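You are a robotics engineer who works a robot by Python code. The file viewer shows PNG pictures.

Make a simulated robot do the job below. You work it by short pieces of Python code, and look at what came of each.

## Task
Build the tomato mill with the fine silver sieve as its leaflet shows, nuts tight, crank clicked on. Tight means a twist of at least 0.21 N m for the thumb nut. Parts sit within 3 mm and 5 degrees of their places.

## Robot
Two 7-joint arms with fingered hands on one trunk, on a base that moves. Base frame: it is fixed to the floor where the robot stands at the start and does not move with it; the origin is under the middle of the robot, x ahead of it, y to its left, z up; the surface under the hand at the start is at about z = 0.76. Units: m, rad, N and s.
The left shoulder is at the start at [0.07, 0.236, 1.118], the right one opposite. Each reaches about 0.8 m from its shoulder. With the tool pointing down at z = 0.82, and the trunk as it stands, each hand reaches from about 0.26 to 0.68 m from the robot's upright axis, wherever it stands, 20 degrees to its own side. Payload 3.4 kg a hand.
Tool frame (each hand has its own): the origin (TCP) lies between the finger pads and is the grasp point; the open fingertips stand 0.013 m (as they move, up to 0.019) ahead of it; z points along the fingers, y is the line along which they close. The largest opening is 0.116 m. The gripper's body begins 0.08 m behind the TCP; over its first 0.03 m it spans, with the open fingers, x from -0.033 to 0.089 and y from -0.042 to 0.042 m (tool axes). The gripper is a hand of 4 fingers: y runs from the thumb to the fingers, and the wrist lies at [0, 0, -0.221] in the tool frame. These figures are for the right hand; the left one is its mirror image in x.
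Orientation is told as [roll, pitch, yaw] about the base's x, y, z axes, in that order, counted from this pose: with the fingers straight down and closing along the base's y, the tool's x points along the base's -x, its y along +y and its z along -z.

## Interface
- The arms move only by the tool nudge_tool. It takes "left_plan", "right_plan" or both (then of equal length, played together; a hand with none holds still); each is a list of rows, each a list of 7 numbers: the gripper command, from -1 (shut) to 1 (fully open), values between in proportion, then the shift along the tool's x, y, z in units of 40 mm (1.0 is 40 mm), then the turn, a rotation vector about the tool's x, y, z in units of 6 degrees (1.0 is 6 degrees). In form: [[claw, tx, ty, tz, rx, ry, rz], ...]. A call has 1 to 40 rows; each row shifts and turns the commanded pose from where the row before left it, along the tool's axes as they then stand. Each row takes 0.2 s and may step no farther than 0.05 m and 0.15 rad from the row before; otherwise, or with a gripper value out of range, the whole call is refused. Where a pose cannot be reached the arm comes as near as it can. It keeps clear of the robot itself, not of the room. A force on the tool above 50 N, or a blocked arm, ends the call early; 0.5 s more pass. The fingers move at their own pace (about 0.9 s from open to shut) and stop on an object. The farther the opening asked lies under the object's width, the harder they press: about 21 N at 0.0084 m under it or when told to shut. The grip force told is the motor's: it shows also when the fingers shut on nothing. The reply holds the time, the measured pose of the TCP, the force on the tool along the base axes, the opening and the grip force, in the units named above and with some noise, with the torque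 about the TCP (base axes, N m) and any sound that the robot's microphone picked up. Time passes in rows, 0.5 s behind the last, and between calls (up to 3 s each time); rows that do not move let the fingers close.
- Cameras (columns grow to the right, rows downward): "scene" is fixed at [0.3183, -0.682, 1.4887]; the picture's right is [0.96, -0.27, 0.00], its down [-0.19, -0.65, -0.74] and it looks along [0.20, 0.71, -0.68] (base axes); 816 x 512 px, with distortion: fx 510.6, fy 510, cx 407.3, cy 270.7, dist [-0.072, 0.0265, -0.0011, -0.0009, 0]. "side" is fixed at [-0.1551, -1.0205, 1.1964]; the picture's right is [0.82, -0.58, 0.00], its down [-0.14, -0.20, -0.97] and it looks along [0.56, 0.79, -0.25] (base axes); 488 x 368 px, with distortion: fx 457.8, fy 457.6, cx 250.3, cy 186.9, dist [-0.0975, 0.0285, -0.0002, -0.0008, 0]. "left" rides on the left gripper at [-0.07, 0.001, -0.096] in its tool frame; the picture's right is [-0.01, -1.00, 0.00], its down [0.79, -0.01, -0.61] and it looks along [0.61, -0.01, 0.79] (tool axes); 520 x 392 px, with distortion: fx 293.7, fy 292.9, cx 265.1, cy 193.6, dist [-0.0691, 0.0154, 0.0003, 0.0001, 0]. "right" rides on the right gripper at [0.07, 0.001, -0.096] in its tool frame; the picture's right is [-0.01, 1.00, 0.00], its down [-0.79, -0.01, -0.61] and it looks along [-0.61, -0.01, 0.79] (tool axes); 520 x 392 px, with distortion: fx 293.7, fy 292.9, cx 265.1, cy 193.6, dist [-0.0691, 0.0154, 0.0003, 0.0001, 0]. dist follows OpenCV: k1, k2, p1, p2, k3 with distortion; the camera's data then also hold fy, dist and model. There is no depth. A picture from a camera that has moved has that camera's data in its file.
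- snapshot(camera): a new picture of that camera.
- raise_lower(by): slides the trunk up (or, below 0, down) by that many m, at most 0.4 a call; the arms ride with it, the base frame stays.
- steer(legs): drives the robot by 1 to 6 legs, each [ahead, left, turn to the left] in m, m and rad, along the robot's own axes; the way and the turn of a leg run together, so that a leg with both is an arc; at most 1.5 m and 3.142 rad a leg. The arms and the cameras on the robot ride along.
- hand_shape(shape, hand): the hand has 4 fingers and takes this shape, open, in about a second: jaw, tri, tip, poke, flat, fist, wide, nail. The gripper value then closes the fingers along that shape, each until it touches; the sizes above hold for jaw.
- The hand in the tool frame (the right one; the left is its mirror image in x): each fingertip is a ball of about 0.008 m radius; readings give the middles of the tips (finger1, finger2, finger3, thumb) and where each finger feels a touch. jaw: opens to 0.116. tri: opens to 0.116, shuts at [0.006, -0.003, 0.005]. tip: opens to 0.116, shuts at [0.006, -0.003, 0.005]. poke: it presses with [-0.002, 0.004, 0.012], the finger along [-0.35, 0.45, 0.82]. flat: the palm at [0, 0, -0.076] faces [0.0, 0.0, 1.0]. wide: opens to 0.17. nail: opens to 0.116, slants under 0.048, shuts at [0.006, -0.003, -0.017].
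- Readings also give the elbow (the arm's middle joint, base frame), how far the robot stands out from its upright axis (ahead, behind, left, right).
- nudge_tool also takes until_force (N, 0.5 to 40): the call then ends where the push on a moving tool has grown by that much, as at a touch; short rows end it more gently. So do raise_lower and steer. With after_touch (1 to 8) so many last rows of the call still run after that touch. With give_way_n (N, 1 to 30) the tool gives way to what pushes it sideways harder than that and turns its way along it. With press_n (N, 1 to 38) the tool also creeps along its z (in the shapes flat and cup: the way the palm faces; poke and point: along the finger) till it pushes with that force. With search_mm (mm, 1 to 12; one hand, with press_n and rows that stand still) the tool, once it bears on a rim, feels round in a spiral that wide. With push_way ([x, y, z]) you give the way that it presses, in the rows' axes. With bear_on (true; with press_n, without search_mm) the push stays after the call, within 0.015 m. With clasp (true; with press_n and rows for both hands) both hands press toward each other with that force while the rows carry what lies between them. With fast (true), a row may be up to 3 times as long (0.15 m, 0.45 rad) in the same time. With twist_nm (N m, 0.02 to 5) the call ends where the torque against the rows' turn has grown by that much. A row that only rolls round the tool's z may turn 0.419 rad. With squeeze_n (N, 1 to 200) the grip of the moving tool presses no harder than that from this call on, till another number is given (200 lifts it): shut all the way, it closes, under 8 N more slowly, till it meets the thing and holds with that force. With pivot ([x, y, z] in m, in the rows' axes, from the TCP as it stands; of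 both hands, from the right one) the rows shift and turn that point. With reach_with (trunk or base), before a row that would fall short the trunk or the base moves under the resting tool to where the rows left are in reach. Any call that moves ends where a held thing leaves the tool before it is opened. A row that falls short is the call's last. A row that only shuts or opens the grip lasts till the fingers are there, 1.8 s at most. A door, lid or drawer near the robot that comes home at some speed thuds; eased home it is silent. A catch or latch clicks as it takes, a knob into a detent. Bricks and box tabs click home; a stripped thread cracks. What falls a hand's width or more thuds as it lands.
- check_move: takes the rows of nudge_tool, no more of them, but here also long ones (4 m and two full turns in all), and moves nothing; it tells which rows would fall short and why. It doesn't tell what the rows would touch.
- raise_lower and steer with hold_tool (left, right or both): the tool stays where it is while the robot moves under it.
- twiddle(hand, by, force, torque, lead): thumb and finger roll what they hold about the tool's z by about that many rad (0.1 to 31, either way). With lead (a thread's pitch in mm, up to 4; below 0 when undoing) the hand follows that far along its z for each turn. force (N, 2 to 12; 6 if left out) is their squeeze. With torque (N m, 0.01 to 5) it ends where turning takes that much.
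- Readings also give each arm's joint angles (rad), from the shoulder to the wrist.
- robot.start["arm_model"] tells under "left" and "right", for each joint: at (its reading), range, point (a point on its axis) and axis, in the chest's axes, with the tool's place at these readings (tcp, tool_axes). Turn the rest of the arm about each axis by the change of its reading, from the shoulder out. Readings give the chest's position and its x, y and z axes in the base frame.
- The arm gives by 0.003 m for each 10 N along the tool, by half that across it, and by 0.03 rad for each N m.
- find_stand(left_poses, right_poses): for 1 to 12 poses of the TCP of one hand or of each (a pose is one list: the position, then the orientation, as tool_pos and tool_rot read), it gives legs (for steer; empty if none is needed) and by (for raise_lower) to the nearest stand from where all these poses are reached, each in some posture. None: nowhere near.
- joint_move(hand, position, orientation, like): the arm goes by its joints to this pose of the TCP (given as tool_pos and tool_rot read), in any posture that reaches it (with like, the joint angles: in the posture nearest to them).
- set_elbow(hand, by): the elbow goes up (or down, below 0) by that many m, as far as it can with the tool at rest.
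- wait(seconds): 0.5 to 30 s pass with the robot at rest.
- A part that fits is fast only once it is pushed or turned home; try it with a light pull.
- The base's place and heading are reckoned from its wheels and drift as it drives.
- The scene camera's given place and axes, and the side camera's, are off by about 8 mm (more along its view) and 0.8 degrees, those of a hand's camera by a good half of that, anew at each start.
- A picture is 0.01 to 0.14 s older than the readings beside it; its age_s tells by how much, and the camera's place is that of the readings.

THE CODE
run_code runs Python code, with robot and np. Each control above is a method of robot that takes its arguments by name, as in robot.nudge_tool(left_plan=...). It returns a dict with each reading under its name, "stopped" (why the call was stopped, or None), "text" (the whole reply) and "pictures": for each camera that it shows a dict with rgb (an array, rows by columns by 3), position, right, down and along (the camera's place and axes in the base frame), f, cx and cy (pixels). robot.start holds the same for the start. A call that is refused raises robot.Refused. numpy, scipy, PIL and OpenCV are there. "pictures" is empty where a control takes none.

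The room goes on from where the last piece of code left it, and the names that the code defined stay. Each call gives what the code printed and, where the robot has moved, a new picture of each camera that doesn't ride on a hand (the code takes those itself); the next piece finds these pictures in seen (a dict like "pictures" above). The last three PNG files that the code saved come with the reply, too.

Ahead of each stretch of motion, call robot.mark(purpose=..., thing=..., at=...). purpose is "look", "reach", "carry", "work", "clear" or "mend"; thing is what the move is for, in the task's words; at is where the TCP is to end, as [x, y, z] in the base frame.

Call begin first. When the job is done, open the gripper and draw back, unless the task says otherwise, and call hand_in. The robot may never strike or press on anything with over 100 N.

Request:
begin()

```text
The code runs in /workdir/runs/start0.
clock: 0.0
left_tool_pos: [0.4605, 0.0759, 1.0105]
left_tool_rot: [0.001, 0.0, 0.0]
left_contact_force: [0.7, 0.6, 0.0]
left_ft_torque: [-0.01, 0.0, -0.02]
left_opening: 0.1158
left_gripper_force: 0.1
left_shape: jaw
left_fingertips: [[-0.0192, 0.0657, 0.005], [0.0204, 0.0656, 0.005], [0.0193, -0.0662, 0.0046], [-0.019, -0.0659, 0.0046]]
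left_joint angles: [1.525, 0.438, -1.162, 1.649, -1.585, 1.962, -0.37]
left_elbow: [0.3281, 0.3294, 1.1181]
right_tool_pos: [0.4011, -0.2528, 1.0835]
right_tool_rot: [0.001, 0.002, 0.001]
right_contact_force: [-0.2, 0.3, 0.2]
right_ft_torque: [-0.01, 0.01, 0.02]
right_opening: 0.1157
right_gripper_force: 0.1
right_shape: jaw
right_fingertips: [[0.0198, 0.066, 0.0051], [-0.0187, 0.066, 0.0053], [-0.019, -0.0659, 0.005], [0.0193, -0.0657, 0.0052]]
right_joint angles: [-0.356, 2.262, 0.721, 1.92, 2.258, -1.567, -0.852]
right_elbow: [0.1582, -0.4355, 1.2895]
trunk travel left (down, up): [-0.625, 0.315]
robot x, y, heading: [0.0016, -0.0, 0.0]
stands out: [0.556, 0.263, 0.399, 0.513]
chest position: [0.0029, -0.0023, 1.119]
chest axes: [[1.0, 0.0, -0.0026], [0.0, 1.0, 0.0007], [0.0026, -0.0007, 1.0]]
at 0 s; pictures: scene, side
```

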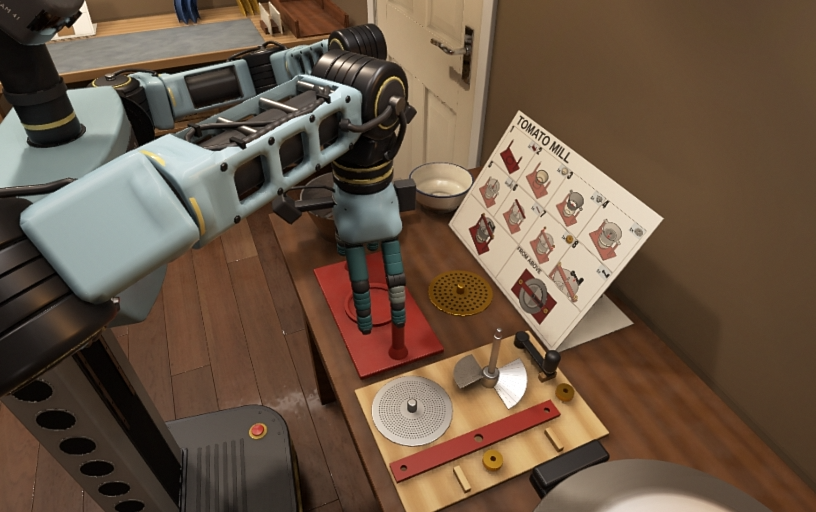

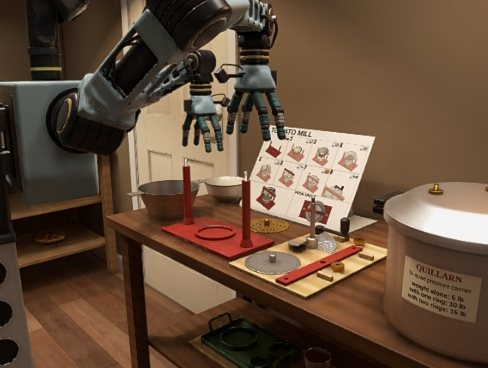

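```python
from PIL import Image
import cv2, os, json
print(robot.start.keys())
print({k:(v if k not in('pictures','text') else None) for k,v in robot.start.items()})
P={}
for c in ['scene','side','left','right']:
    r=robot.snapshot(camera=c)
    P[c]=r['pictures'][c]
    print(c,{k:v for k,v in P[c].items() if k!='rgb'})
def save(p,name,scale=2,box=None):
    im=Image.fromarray(p['rgb'] if isinstance(p,dict) else p)
    if box: im=im.crop(box)
    im=im.resize((int(im.width*scale),int(im.height*scale)),Image.LANCZOS)
    im.save(name)
save(P['left'],'l.png');save(P['right'],'r.png');save(P['scene'],'s.png',4,(430,90,680,360))
```

```text
dict_keys(['stopped', 'text', 'clock', 'left_tool_pos', 'left_tool_rot', 'left_contact_force', 'left_ft_torque', 'left_opening', 'left_gripper_force', 'left_shape', 'left_fingertips', 'left_joint angles', 'left_elbow', 'right_tool_pos', 'right_tool_rot', 'right_contact_force', 'right_ft_torque', 'right_opening', 'right_gripper_force', 'right_shape', 'right_fingertips', 'right_joint angles', 'right_elbow', 'trunk travel left (down, up)', 'robot x, y, heading', 'stands out', 'chest position', 'chest axes', 'pictures', 'arm_model'])
{'stopped': None, 'text': None, 'clock': 0.0, 'left_tool_pos': [0.4605, 0.0759, 1.0105], 'left_tool_rot': [0.001, 0.0, 0.0], 'left_contact_force': [0.7, 0.6, 0.0], 'left_ft_torque': [-0.01, 0.0, -0.02], 'left_opening': 0.1158, 'left_gripper_force': 0.1, 'left_shape': 'jaw', 'left_fingertips': [[-0.0192, 0.0657, 0.005], [0.0204, 0.0656, 0.005], [0.0193, -0.0662, 0.0046], [-0.019, -0.0659, 0.0046]], 'left_joint angles': [1.525, 0.438, -1.162, 1.649, -1.585, 1.962, -0.37], 'left_elbow': [0.3281, 0.3294, 1.1181], 'right_tool_pos': [0.4011, -0.2528, 1.0835], 'right_tool_rot': [0.001, 0.002, 0.001], 'right_contact_force':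 [-0.2, 0.3, 0.2], 'right_ft_torque': [-0.01, 0.01, 0.02], 'right_opening': 0.1157, 'right_gripper_force': 0.1, 'right_shape': 'jaw', 'right_fingertips': [[0.0198, 0.066, 0.0051], [-0.0187, 0.066, 0.0053], [-0.019, -0.0659, 0.005], [0.0193, -0.0657, 0.0052]], 'right_joint angles': [-0.356, 2.262, 0.721, 1.92, 2.258, -1.567, -0.852], 'right_elbow': [0.1582, -0.4355, 1.2895], 'trunk travel left (down, up)': [-0.625, 0.315], 'robot x, y, heading': [0.0016, -0.0, 0.0], 'stands out': [0.556, 0.263, 0.399, 0.513], 'chest position': [0.0029, -0.0023, 1.119], 'chest axes': [[1.0, 0.0, -0.0026], [0.0, 1.0, 0.0007], [0.0026, -0.0007, 1.0]], 'pictures': None, 'arm_model': {'left': {'at': [1.52559, 0.43738, -1.16221, 1.64846, -1.58511, 1.96158, -0.37088], 'range': [[-1.15192, 2.96706], [-0.40143, 2.56563], [-2.56563, 2.56563], [0.03491, 2.51327], [-2.86234, 2.86234], [-2.00713, 2.00713], [-3.00197, 3.00197]], 'point': [[0.067, 0.1699, 0.0002], [0.067, 0.2368, 0.0001], [0.1413, 0.2716, -0.0031], [0.3262, 0.3289, 0.0004], [0.3854, 0.2555, 0.0374], [0.4543, 0.0777, 0.1164], [0.4545, 0.0777, 0.0614]], 'axis': [[0.0, -1.0, 0.0007], [0.0425, 0.0007, 0.9991], [-0.905, -0.4236, 0.0388], [0.1292, -0.3605, -0.9238], [-0.3338, 0.8614, -0.3828], [0.9318, 0.3629, 0.0041], [-0.0045, 0.0004, 1.0]], 'slides': [False, False, False, False, False, False, False], 'tcp': [0.4553, 0.0776, -0.1051], 'tool_axes': [[-1.0, -0.0006, -0.0045], [-0.0006, 1.0, -0.0004], [0.0045, -0.0004, -1.0]]}, 'right': {'at': [-0.35587, 2.26247, 0.72152, 1.91969, 2.25846, -1.56748, -0.8519], 'range': [[-1.15192, 2.96706], [-0.40143, 2.56563], [-2.56563, 2.56563], [0.03491, 2.51327], [-2.86234, 2.86234], [-2.00713, 2.00713], [-3.00197, 3.00197]], 'point': [[0.067, -0.1685, 0.0004], [0.067, -0.2354, 0.0004], [0.0852, -0.2985, 0.0496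], [0.1526, -0.4338, 0.1705], [0.2403, -0.3864, 0.1887], [0.3955, -0.2504, 0.1886], [0.3957, -0.2504, 0.1336]], 'axis': [[0.0, -1.0, 0.0007], [-0.9382, 0.0002, 0.346], [0.2207, -0.7698, 0.5989], [-0.4196, 0.4794, 0.7708], [0.752, 0.6591, -0.0005], [0.6591, -0.752, 0.0031], [0.0042, -0.0004, -1.0]], 'slides': [False, False, False, False, False, False, False], 'tcp': [0.3964, -0.2505, -0.0329], 'tool_axes': [[-1.0, -0.0007, -0.0042], [-0.0007, 1.0, -0.0004], [0.0042, -0.0004, -1.0]]}}}
scene {'position': array([ 0.3183, -0.682 ,  1.4887]), 'right': array([ 0.9615, -0.2747,  0.    ]), 'down': array([-0.1861, -0.6514, -0.7356]), 'along': array([ 0.2021,  0.7073, -0.6775]), 'f': 510.6, 'cx': 407.3, 'cy': 270.7, 'fy': 510.0, 'dist': array([-0.072 ,  0.0265, -0.0011, -0.0009,  0.    ]), 'model': 'radial', 'age_s': 0.031}
side {'position': array([-0.1551, -1.0205,  1.1964]), 'right': array([ 0.8166, -0.5773,  0.    ]), 'down': array([-0.1431, -0.2024, -0.9688]), 'along': array([ 0.5592,  0.7911, -0.2479]), 'f': 457.8, 'cx': 250.3, 'cy': 186.9, 'fy': 457.6, 'dist': array([-0.0975,  0.0285, -0.0002, -0.0008,  0.    ]), 'model': 'radial', 'age_s': 0.052}
left {'position': array([0.5301, 0.0777, 1.108 ]), 'right': array([ 1.07e-02, -1.00e+00, -4.00e-04]), 'down': array([-0.7946, -0.0088,  0.607 ]), 'along': array([-0.607 , -0.0062, -0.7947]), 'f': 293.7, 'cx': 265.1, 'cy': 193.6, 'fy': 292.9, 'dist': array([-0.0691,  0.0154,  0.0003,  0.0001,  0.    ]), 'model': 'radial', 'age_s': 0.033}
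right {'position': array([ 0.3319, -0.2523,  1.1801]), 'right': array([0.0092, 1.    , 0.0015]), 'down': array([ 0.7956, -0.0083,  0.6057]), 'along': array([ 0.6057, -0.0045, -0.7957]), 'f': 293.7, 'cx': 265.1, 'cy': 193.6, 'fy': 292.9, 'dist': array([-0.0691,  0.0154,  0.0003,  0.0001,  0.    ]), 'model': 'radial', 'age_s': 0.035}
at 0 s; pictures: l.png, r.png, s.png
```

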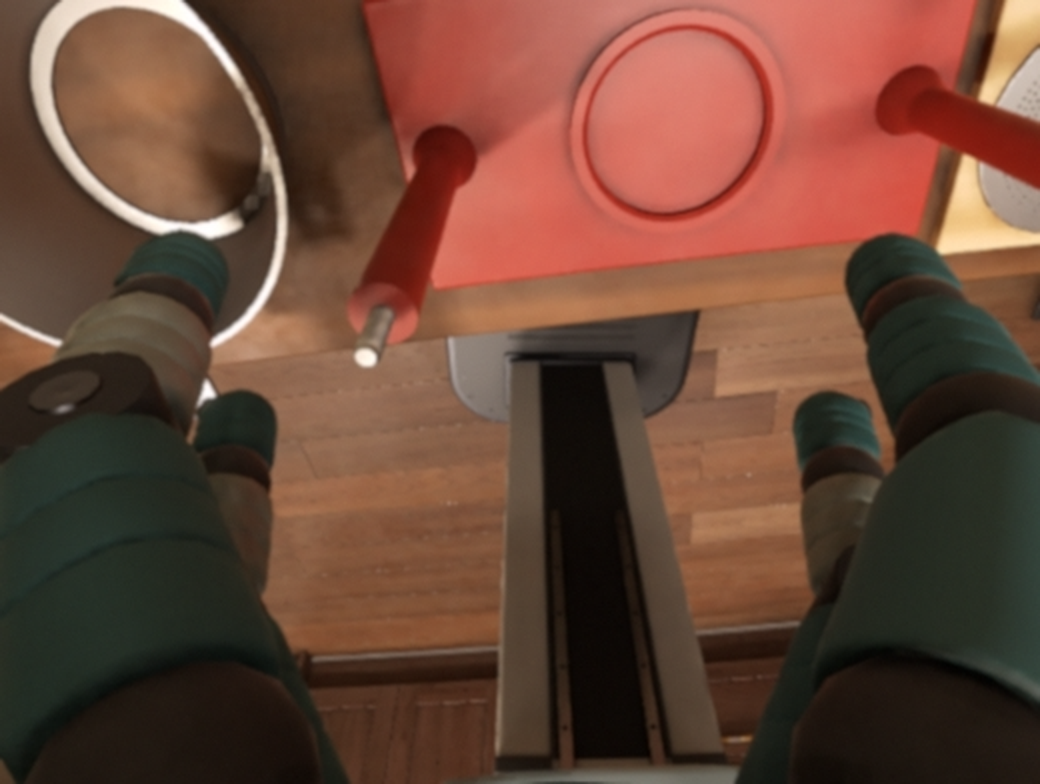

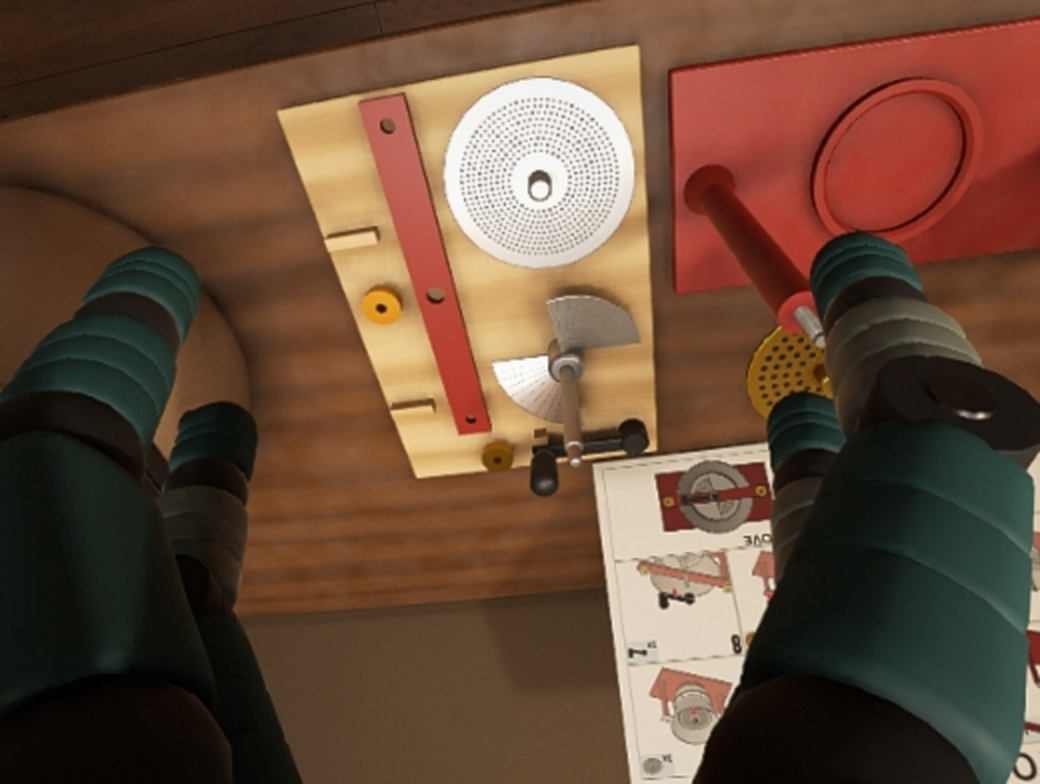

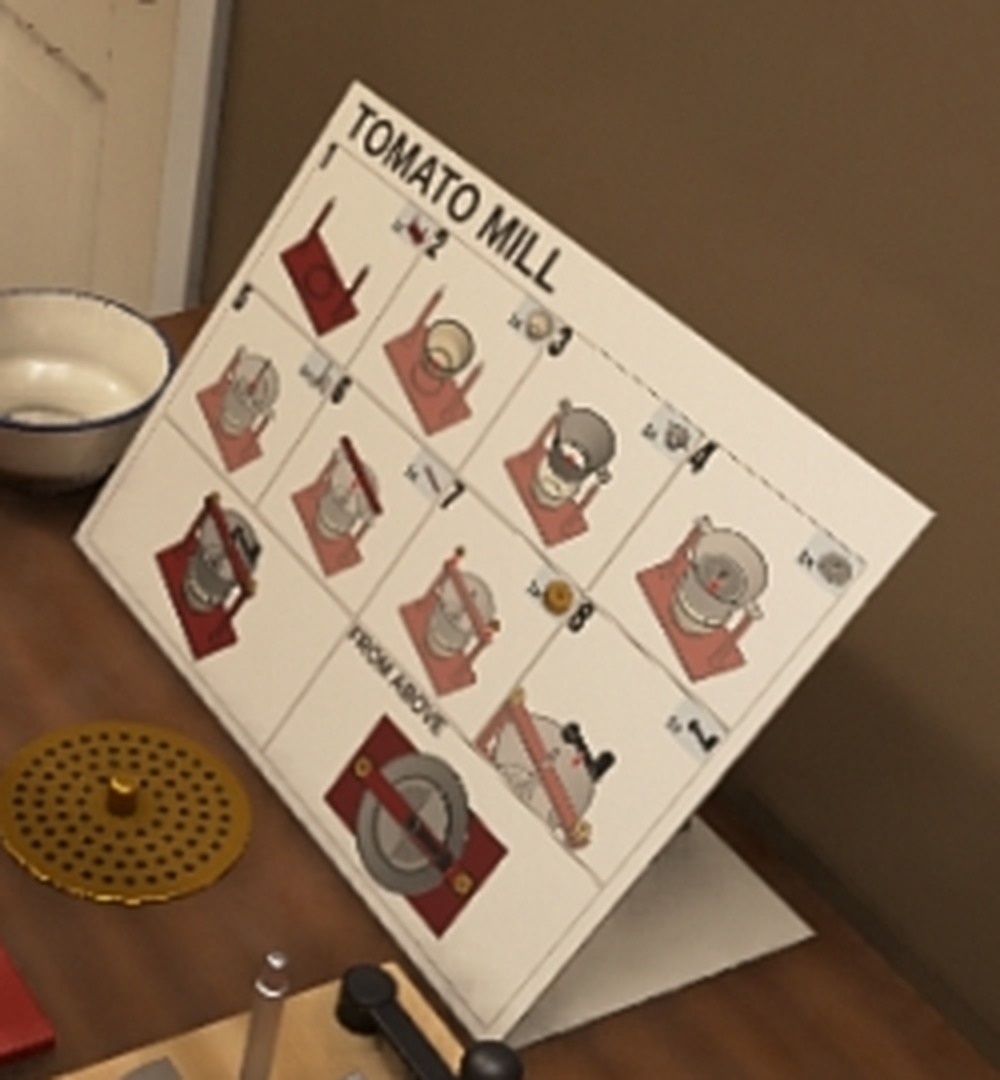

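```python
def avg(c,n=8):
    ims=[];
    for i in range(n):
        p=robot.snapshot(camera=c)['pictures'][c]; ims.append(p['rgb'].astype(float))
    p=dict(p); p['rgb']=np.clip(np.mean(ims,0)+.5,0,255).astype(np.uint8); return p
S0=avg('scene'); D0=avg('side'); L0=avg('left',4); R0=avg('right',4)
src=np.float32([[430+357/4,90+80/4],[430+935/4,90+513/4],[430+497/4,90+1055/4],[430+75/4,90+540/4]])
dst=np.float32([[0,0],[1400,0],[1400,1050],[0,1050]])
H=cv2.getPerspectiveTransform(src,dst)
w=cv2.warpPerspective(S0['rgb'],H,(1400,1050),flags=cv2.INTER_LANCZOS4)
Image.fromarray(w).save('leaf.png')
save(D0,'d.png',4,(120,130,400,320))
save(S0,'s.png',3,(290,140,650,512))
```

```text
at 0 s; pictures: leaf.png, d.png, s.png
```

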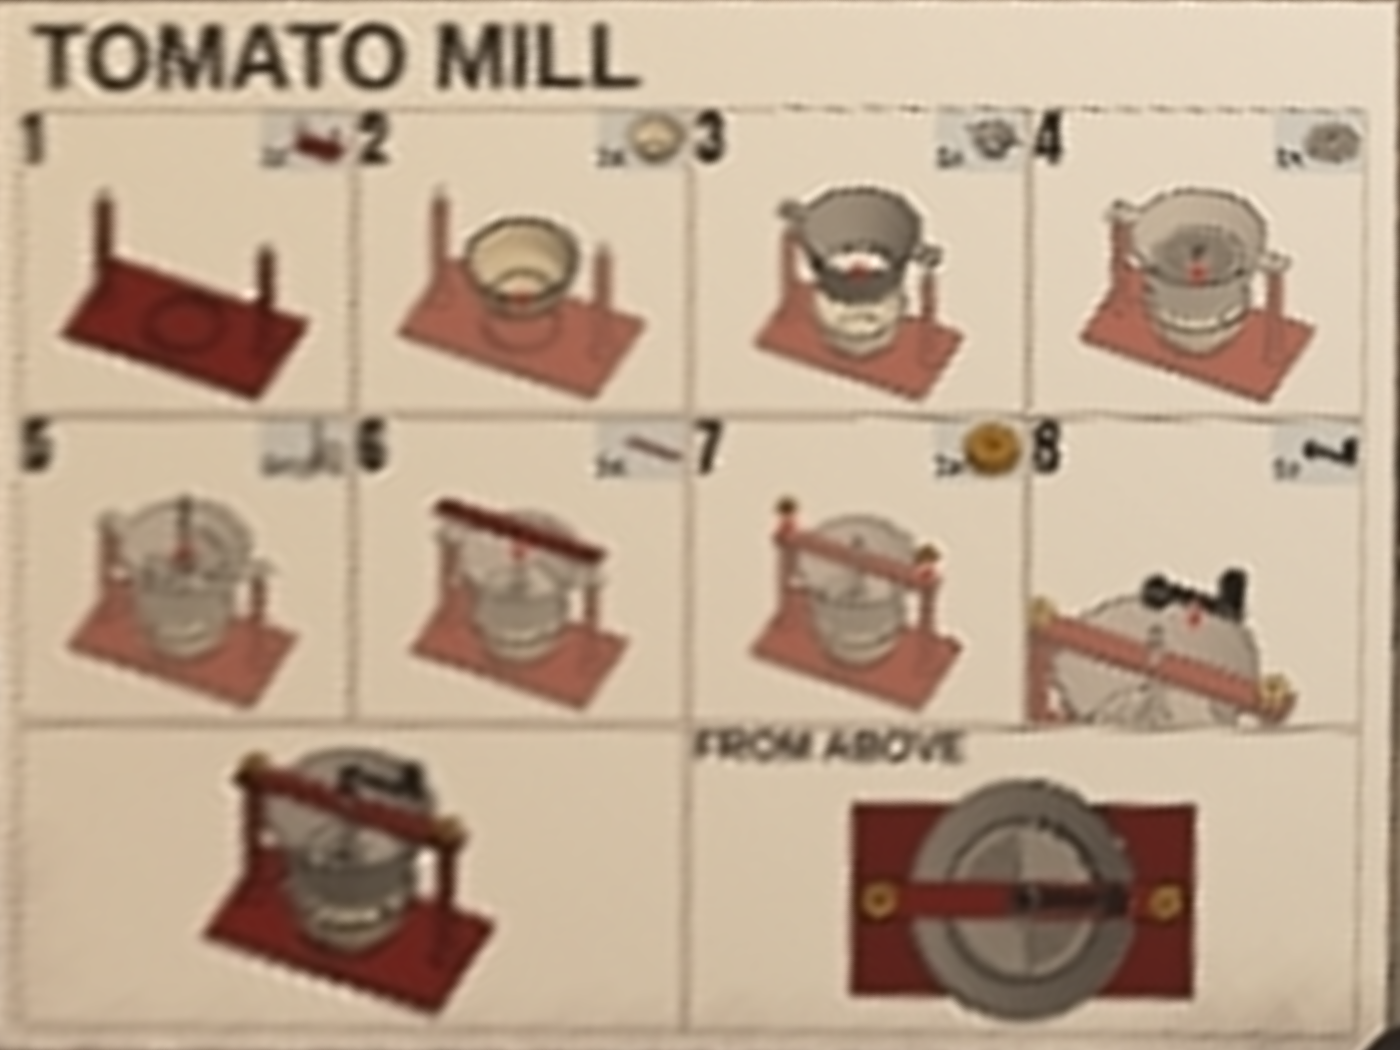

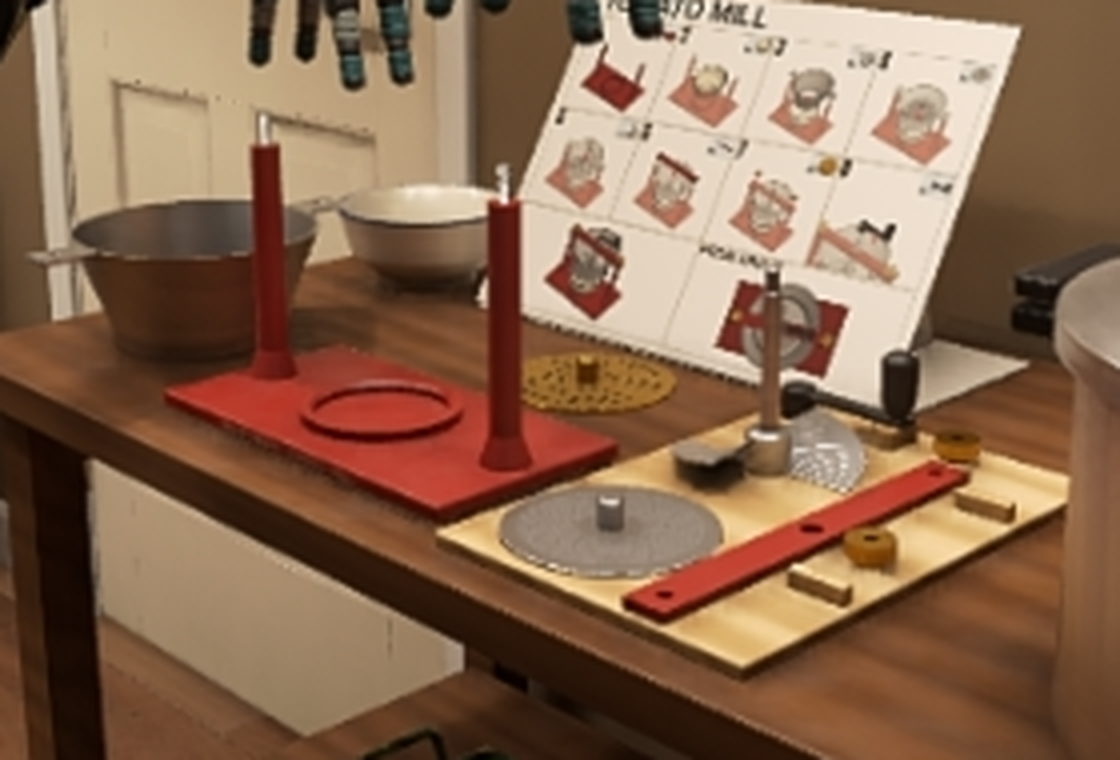

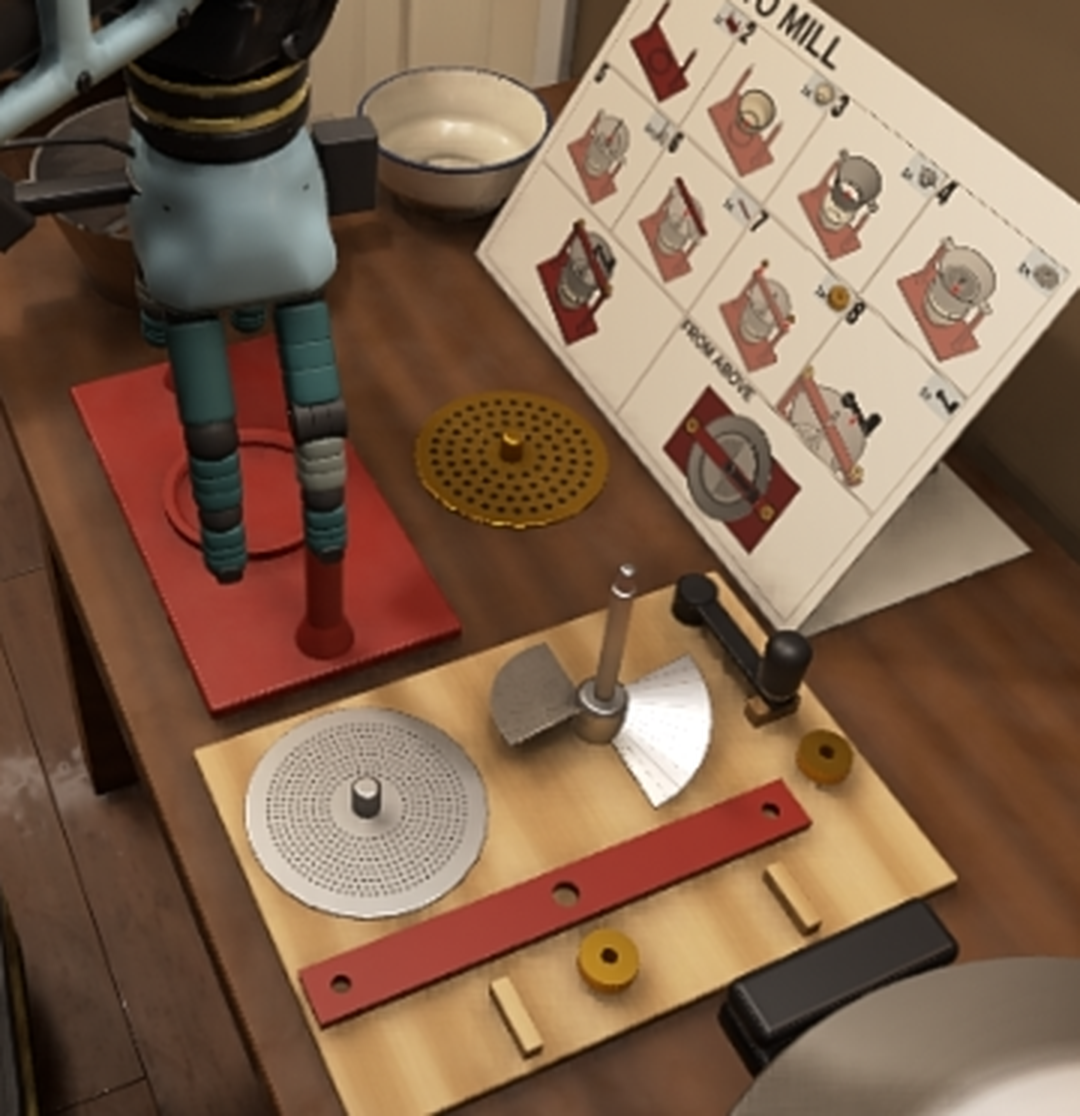

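```python
from scipy.spatial.transform import Rotation as Rot
from scipy.optimize import least_squares
from PIL import ImageDraw
np.set_printoptions(precision=4,suppress=True,linewidth=150)
def K(p): return np.array([[p['f'],0,p['cx']],[0,p['fy'],p['cy']],[0,0,1.]])
def camR(p):
    M=np.array([p['right'],p['down'],p['along']],float); u,s,vt=np.linalg.svd(M); return u@vt
def proj(p,X):
    X=np.atleast_2d(np.array(X,float)); c=(X-p['position'])@camR(p).T
    x=c[:,0]/c[:,2]; y=c[:,1]/c[:,2]; k1,k2,p1,p2,k3=p['dist']; r2=x*x+y*y
    d=1+k1*r2+k2*r2*r2
    xd=x*d+2*p1*x*y+p2*(r2+2*x*x); yd=y*d+p1*(r2+2*y*y)+2*p2*x*y
    return np.c_[p['f']*xd+p['cx'],p['fy']*yd+p['cy']]
def ray(p,uv):
    uv=np.atleast_2d(np.array(uv,float))
    n=cv2.undistortPointsIter(uv.reshape(-1,1,2),K(p),np.array(p['dist'],float),None,None,(cv2.TERM_CRITERIA_COUNT|cv2.TERM_CRITERIA_EPS,50,1e-9)).reshape(-1,2)
    d=np.c_[n,np.ones(len(n))]@camR(p); return d/np.linalg.norm(d,axis=1)[:,None]
def onz(p,uv,z):
    d=ray(p,uv); t=(z-p['position'][2])/d[:,2]; return np.squeeze(p['position']+d*t[:,None])
def tri(obs):
    A=np.zeros((3,3)); b=np.zeros(3)
    for p,uv in obs:
        d=ray(p,uv)[0]; M=np.eye(3)-np.outer(d,d); A+=M; b+=M@p['position']
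    X=np.linalg.solve(A,b); return X,[np.round(proj(p,X)[0]-uv,1) for p,uv in obs]
def zoom(p,name,box,s=6,step=10,pts=None,gamma=1.0,lines=None):
    a=p['rgb'] if isinstance(p,dict) else p
    if gamma!=1: a=(255*(a/255.)**gamma).astype(np.uint8)
    x0,y0,x1,y1=box
    im=Image.fromarray(a).crop(box).resize((int((x1-x0)*s),int((y1-y0)*s)),Image.BICUBIC)
    d=ImageDraw.Draw(im)
    f=lambda u,v:((u-x0+.5)*s,(v-y0+.5)*s)
    if step:
        for u in range((x0//step+1)*step,x1,step):
            X=f(u,0)[0]; d.line([X,0,X,8],fill=(0,255,255)); d.text((X+2,8),str(u),fill=(0,255,255))
            for v in range((y0//step+1)*step,y1,step):
                X,Y=f(u,v); d.point([(X,Y),(X+1,Y),(X-1,Y),(X,Y+1),(X,Y-1)],fill=(0,255,255))
        for v in range((y0//step+1)*step,y1,step):
            Y=f(0,v)[1]; d.line([0,Y,8,Y],fill=(0,255,255)); d.text((10,Y-5),str(v),fill=(0,255,255))
    if pts is not None:
        for u,v in np.atleast_2d(pts):
            X,Y=f(u,v); d.ellipse([X-1.5,Y-1.5,X+1.5,Y+1.5],fill=(0,255,0))
    if lines is not None:
        for L in lines: d.line([f(u,v) for u,v in L],fill=(0,255,0))
    im.save(name)
zoom(R0,'a.png',(130,10,350,260),5)
zoom(S0,'b.png',(345,315,625,512),5)
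zoom(D0,'c.png',(120,140,400,310),5)
```

```text
at 0 s; pictures: a.png, b.png, c.png
```

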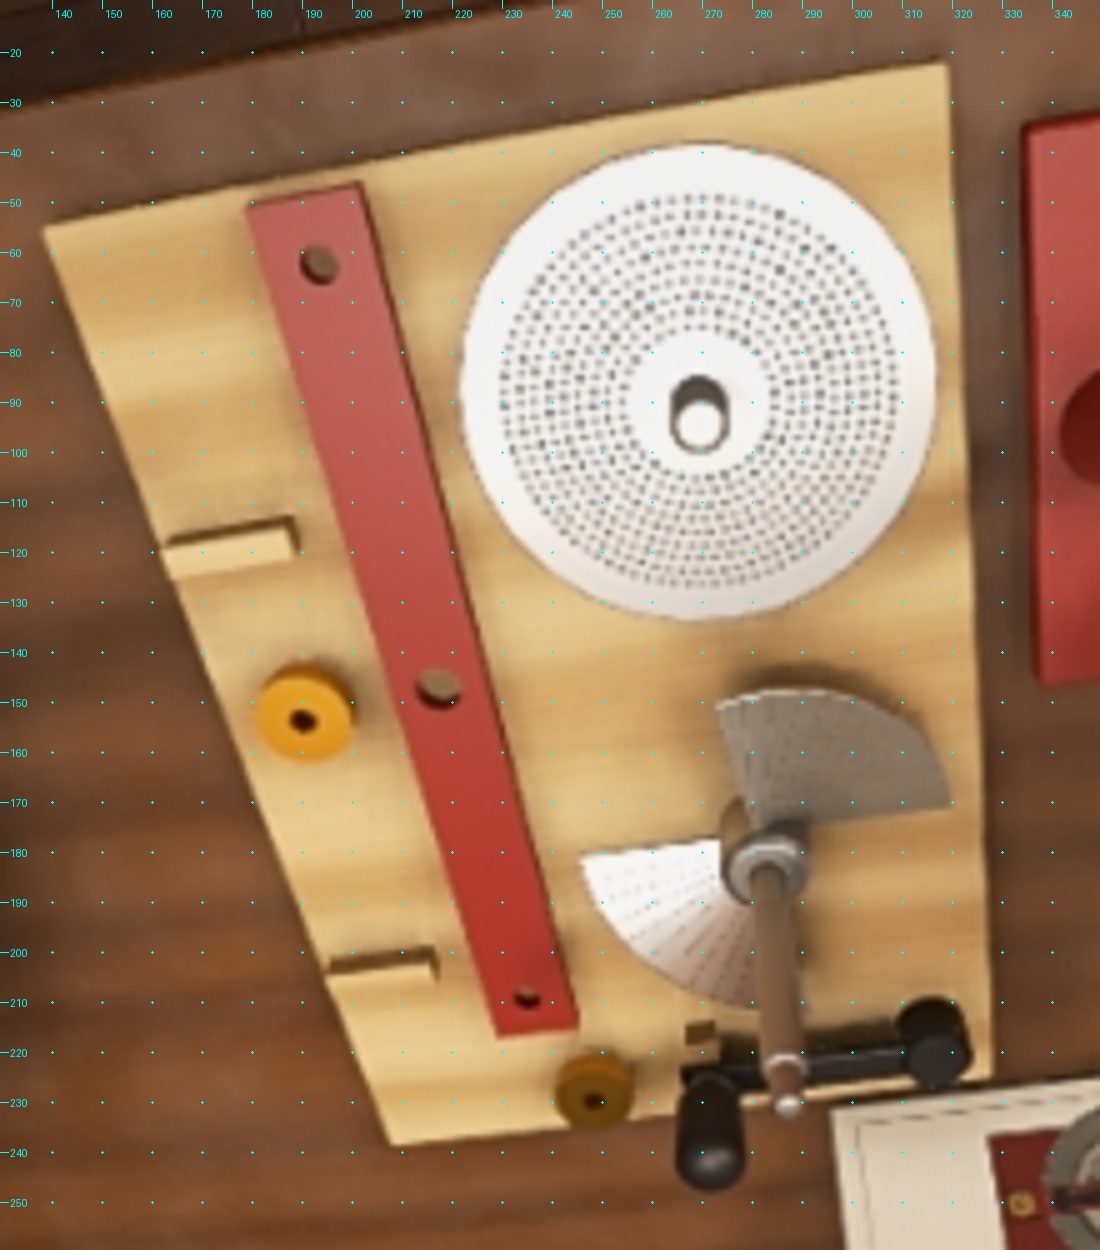

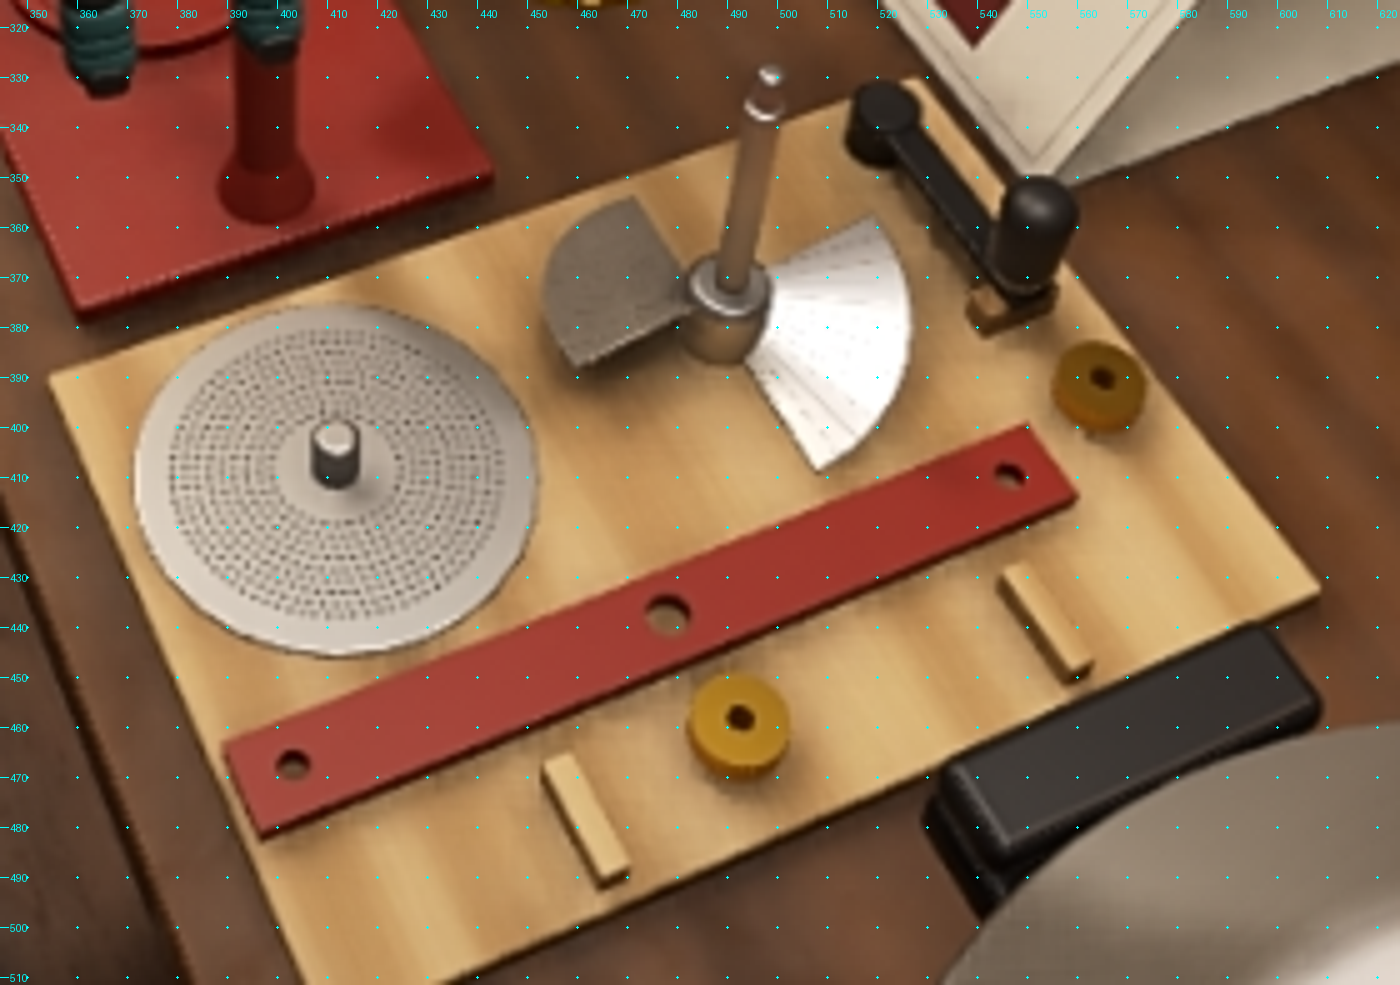

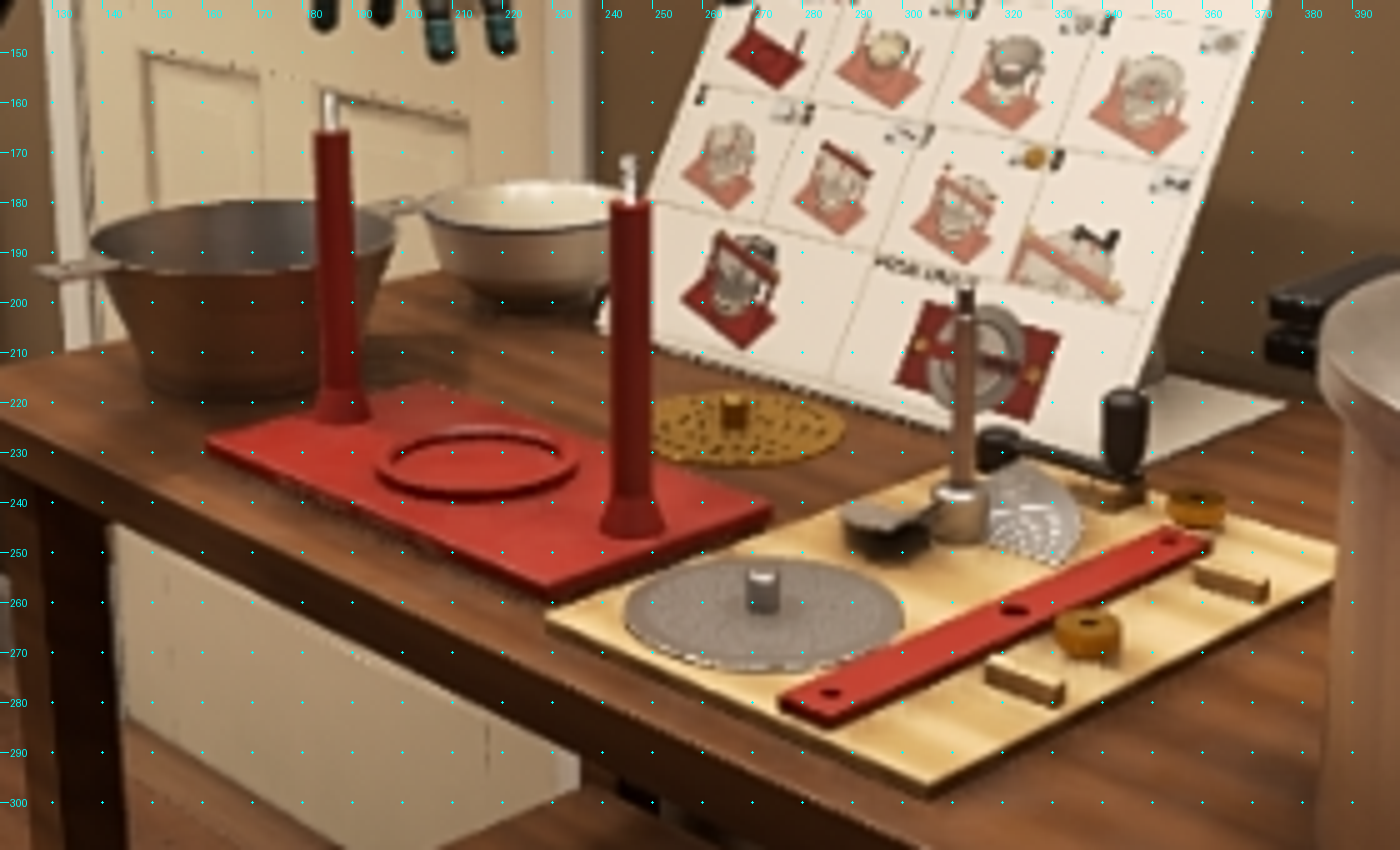

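```python
def toolR(rot): return Rot.from_euler('xyz',rot).as_matrix()@np.diag([-1.,1,-1])
def tips_world(r,h): 
    return np.array(r[h+'_tool_pos'])+np.array(r[h+'_fingertips'])@toolR(r[h+'_tool_rot']).T
st=robot.start
TW=np.r_[tips_world(st,'left'),tips_world(st,'right')]
zoom(L0,'a.png',(0,0,520,260),2.7,20)
zoom(R0,'b.png',(320,0,520,240),5,10,pts=proj(R0,TW[4:]))
zoom(D0,'c.png',(170,90,300,190),9,10,pts=proj(D0,TW))
print(proj(S0,TW),proj(L0,TW[:4]),proj(R0,TW[4:]))
```

```text
[[368.896  156.7852]
 [347.856  159.8766]
 [363.735  199.0908]
 [386.2033 195.3574]
 [347.1586 244.8154]
 [376.985  239.6348]
 [405.5722 313.0707]
 [371.2273 320.243 ]] [[ 99.6858 135.5052]
 [127.0932 212.2855]
 [408.081  213.2251]
 [436.4433 139.6857]] [[435.7155 134.5828]
 [407.8884 210.0356]
 [124.0977 213.236 ]
 [ 95.9094 138.8758]]
at 0 s; pictures: a.png, b.png, c.png
```

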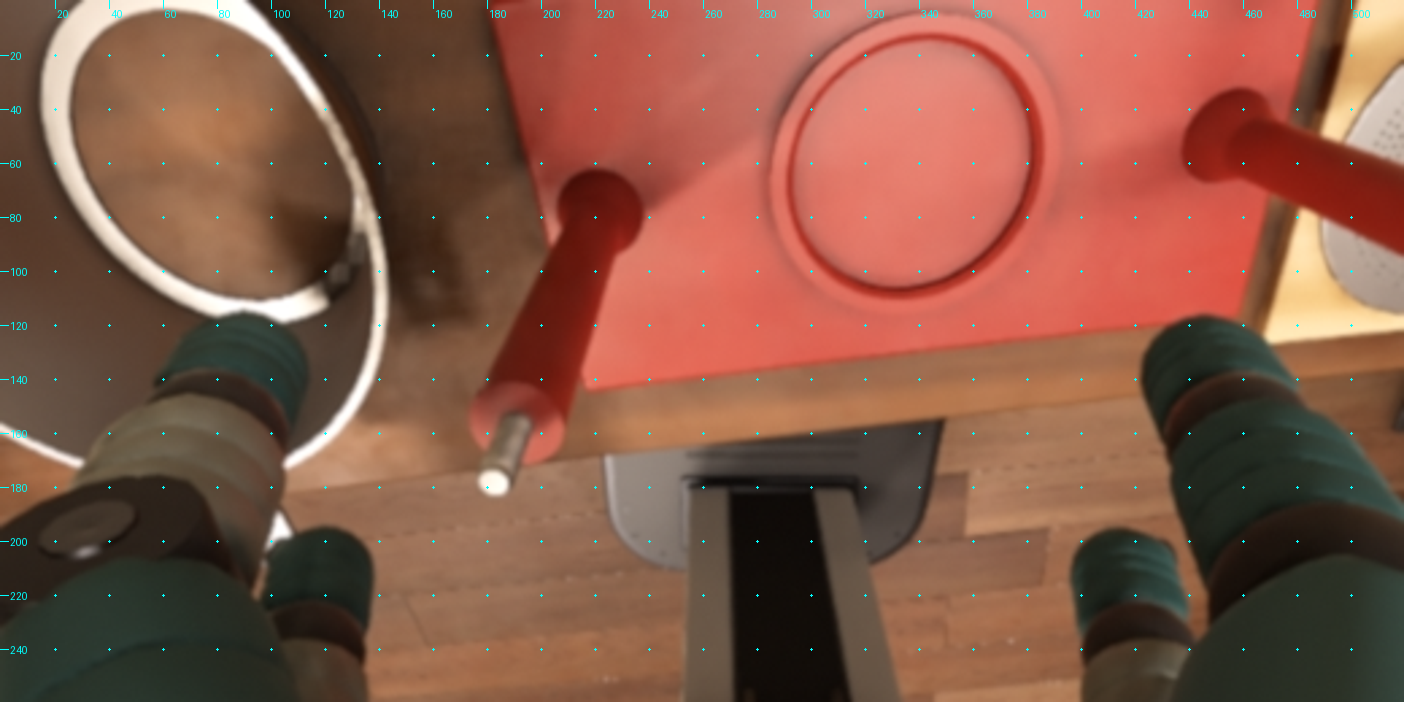

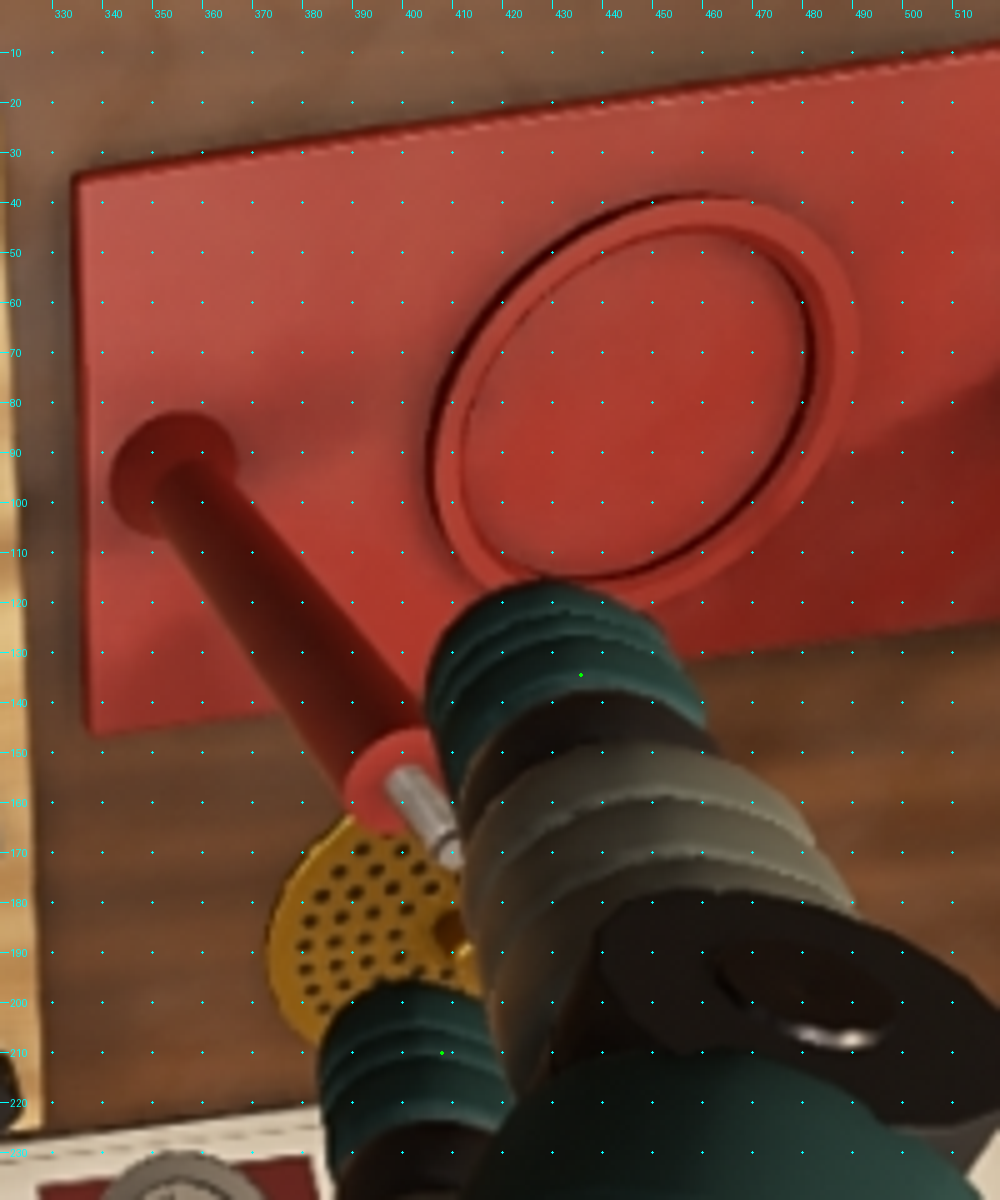

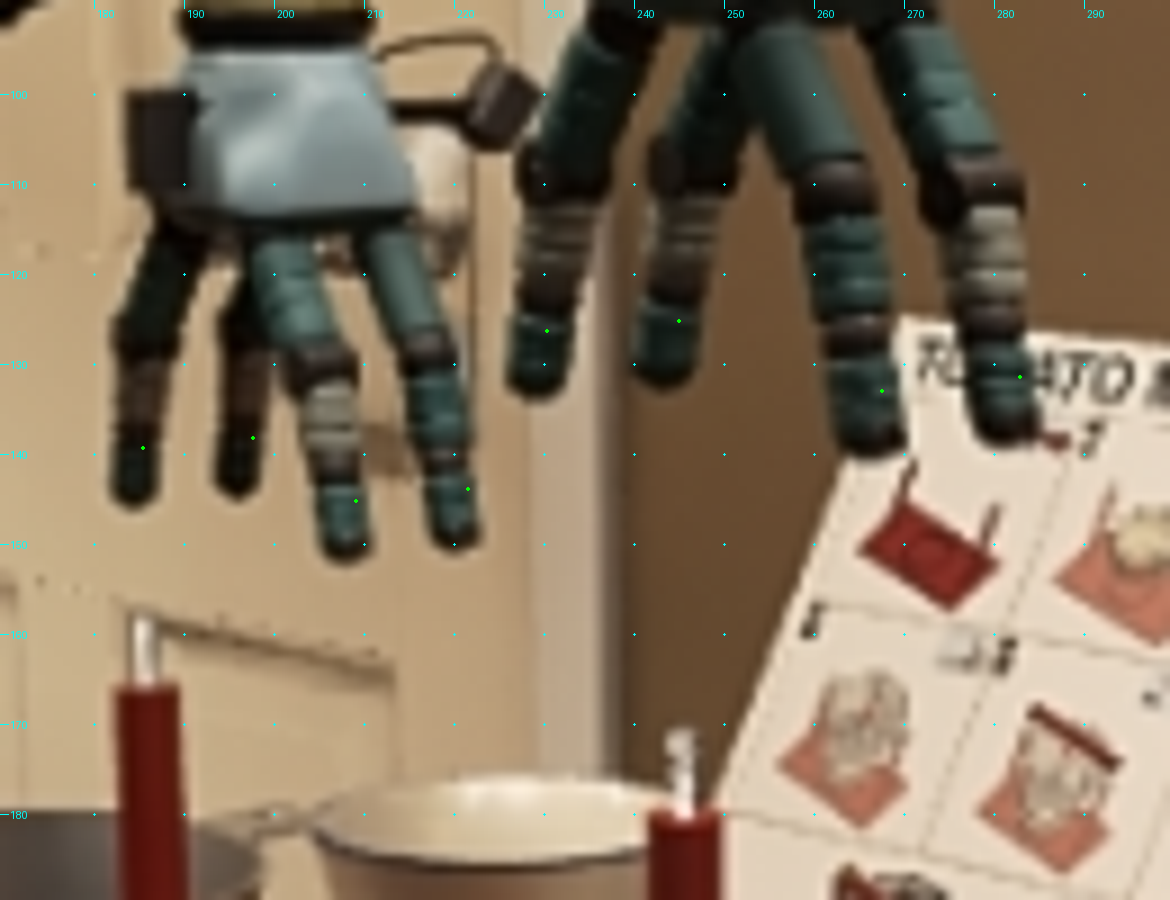

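```python
zoom(S0,'a.png',(280,145,490,350),6,10,pts=proj(S0,TW),gamma=.8)
zoom(S0,'b.png',(475,315,590,480),8,10,gamma=.6)
zoom(D0,'c.png',(280,185,380,290),11,10,gamma=.7)
```

```text
at 0 s; pictures: a.png, b.png, c.png
```

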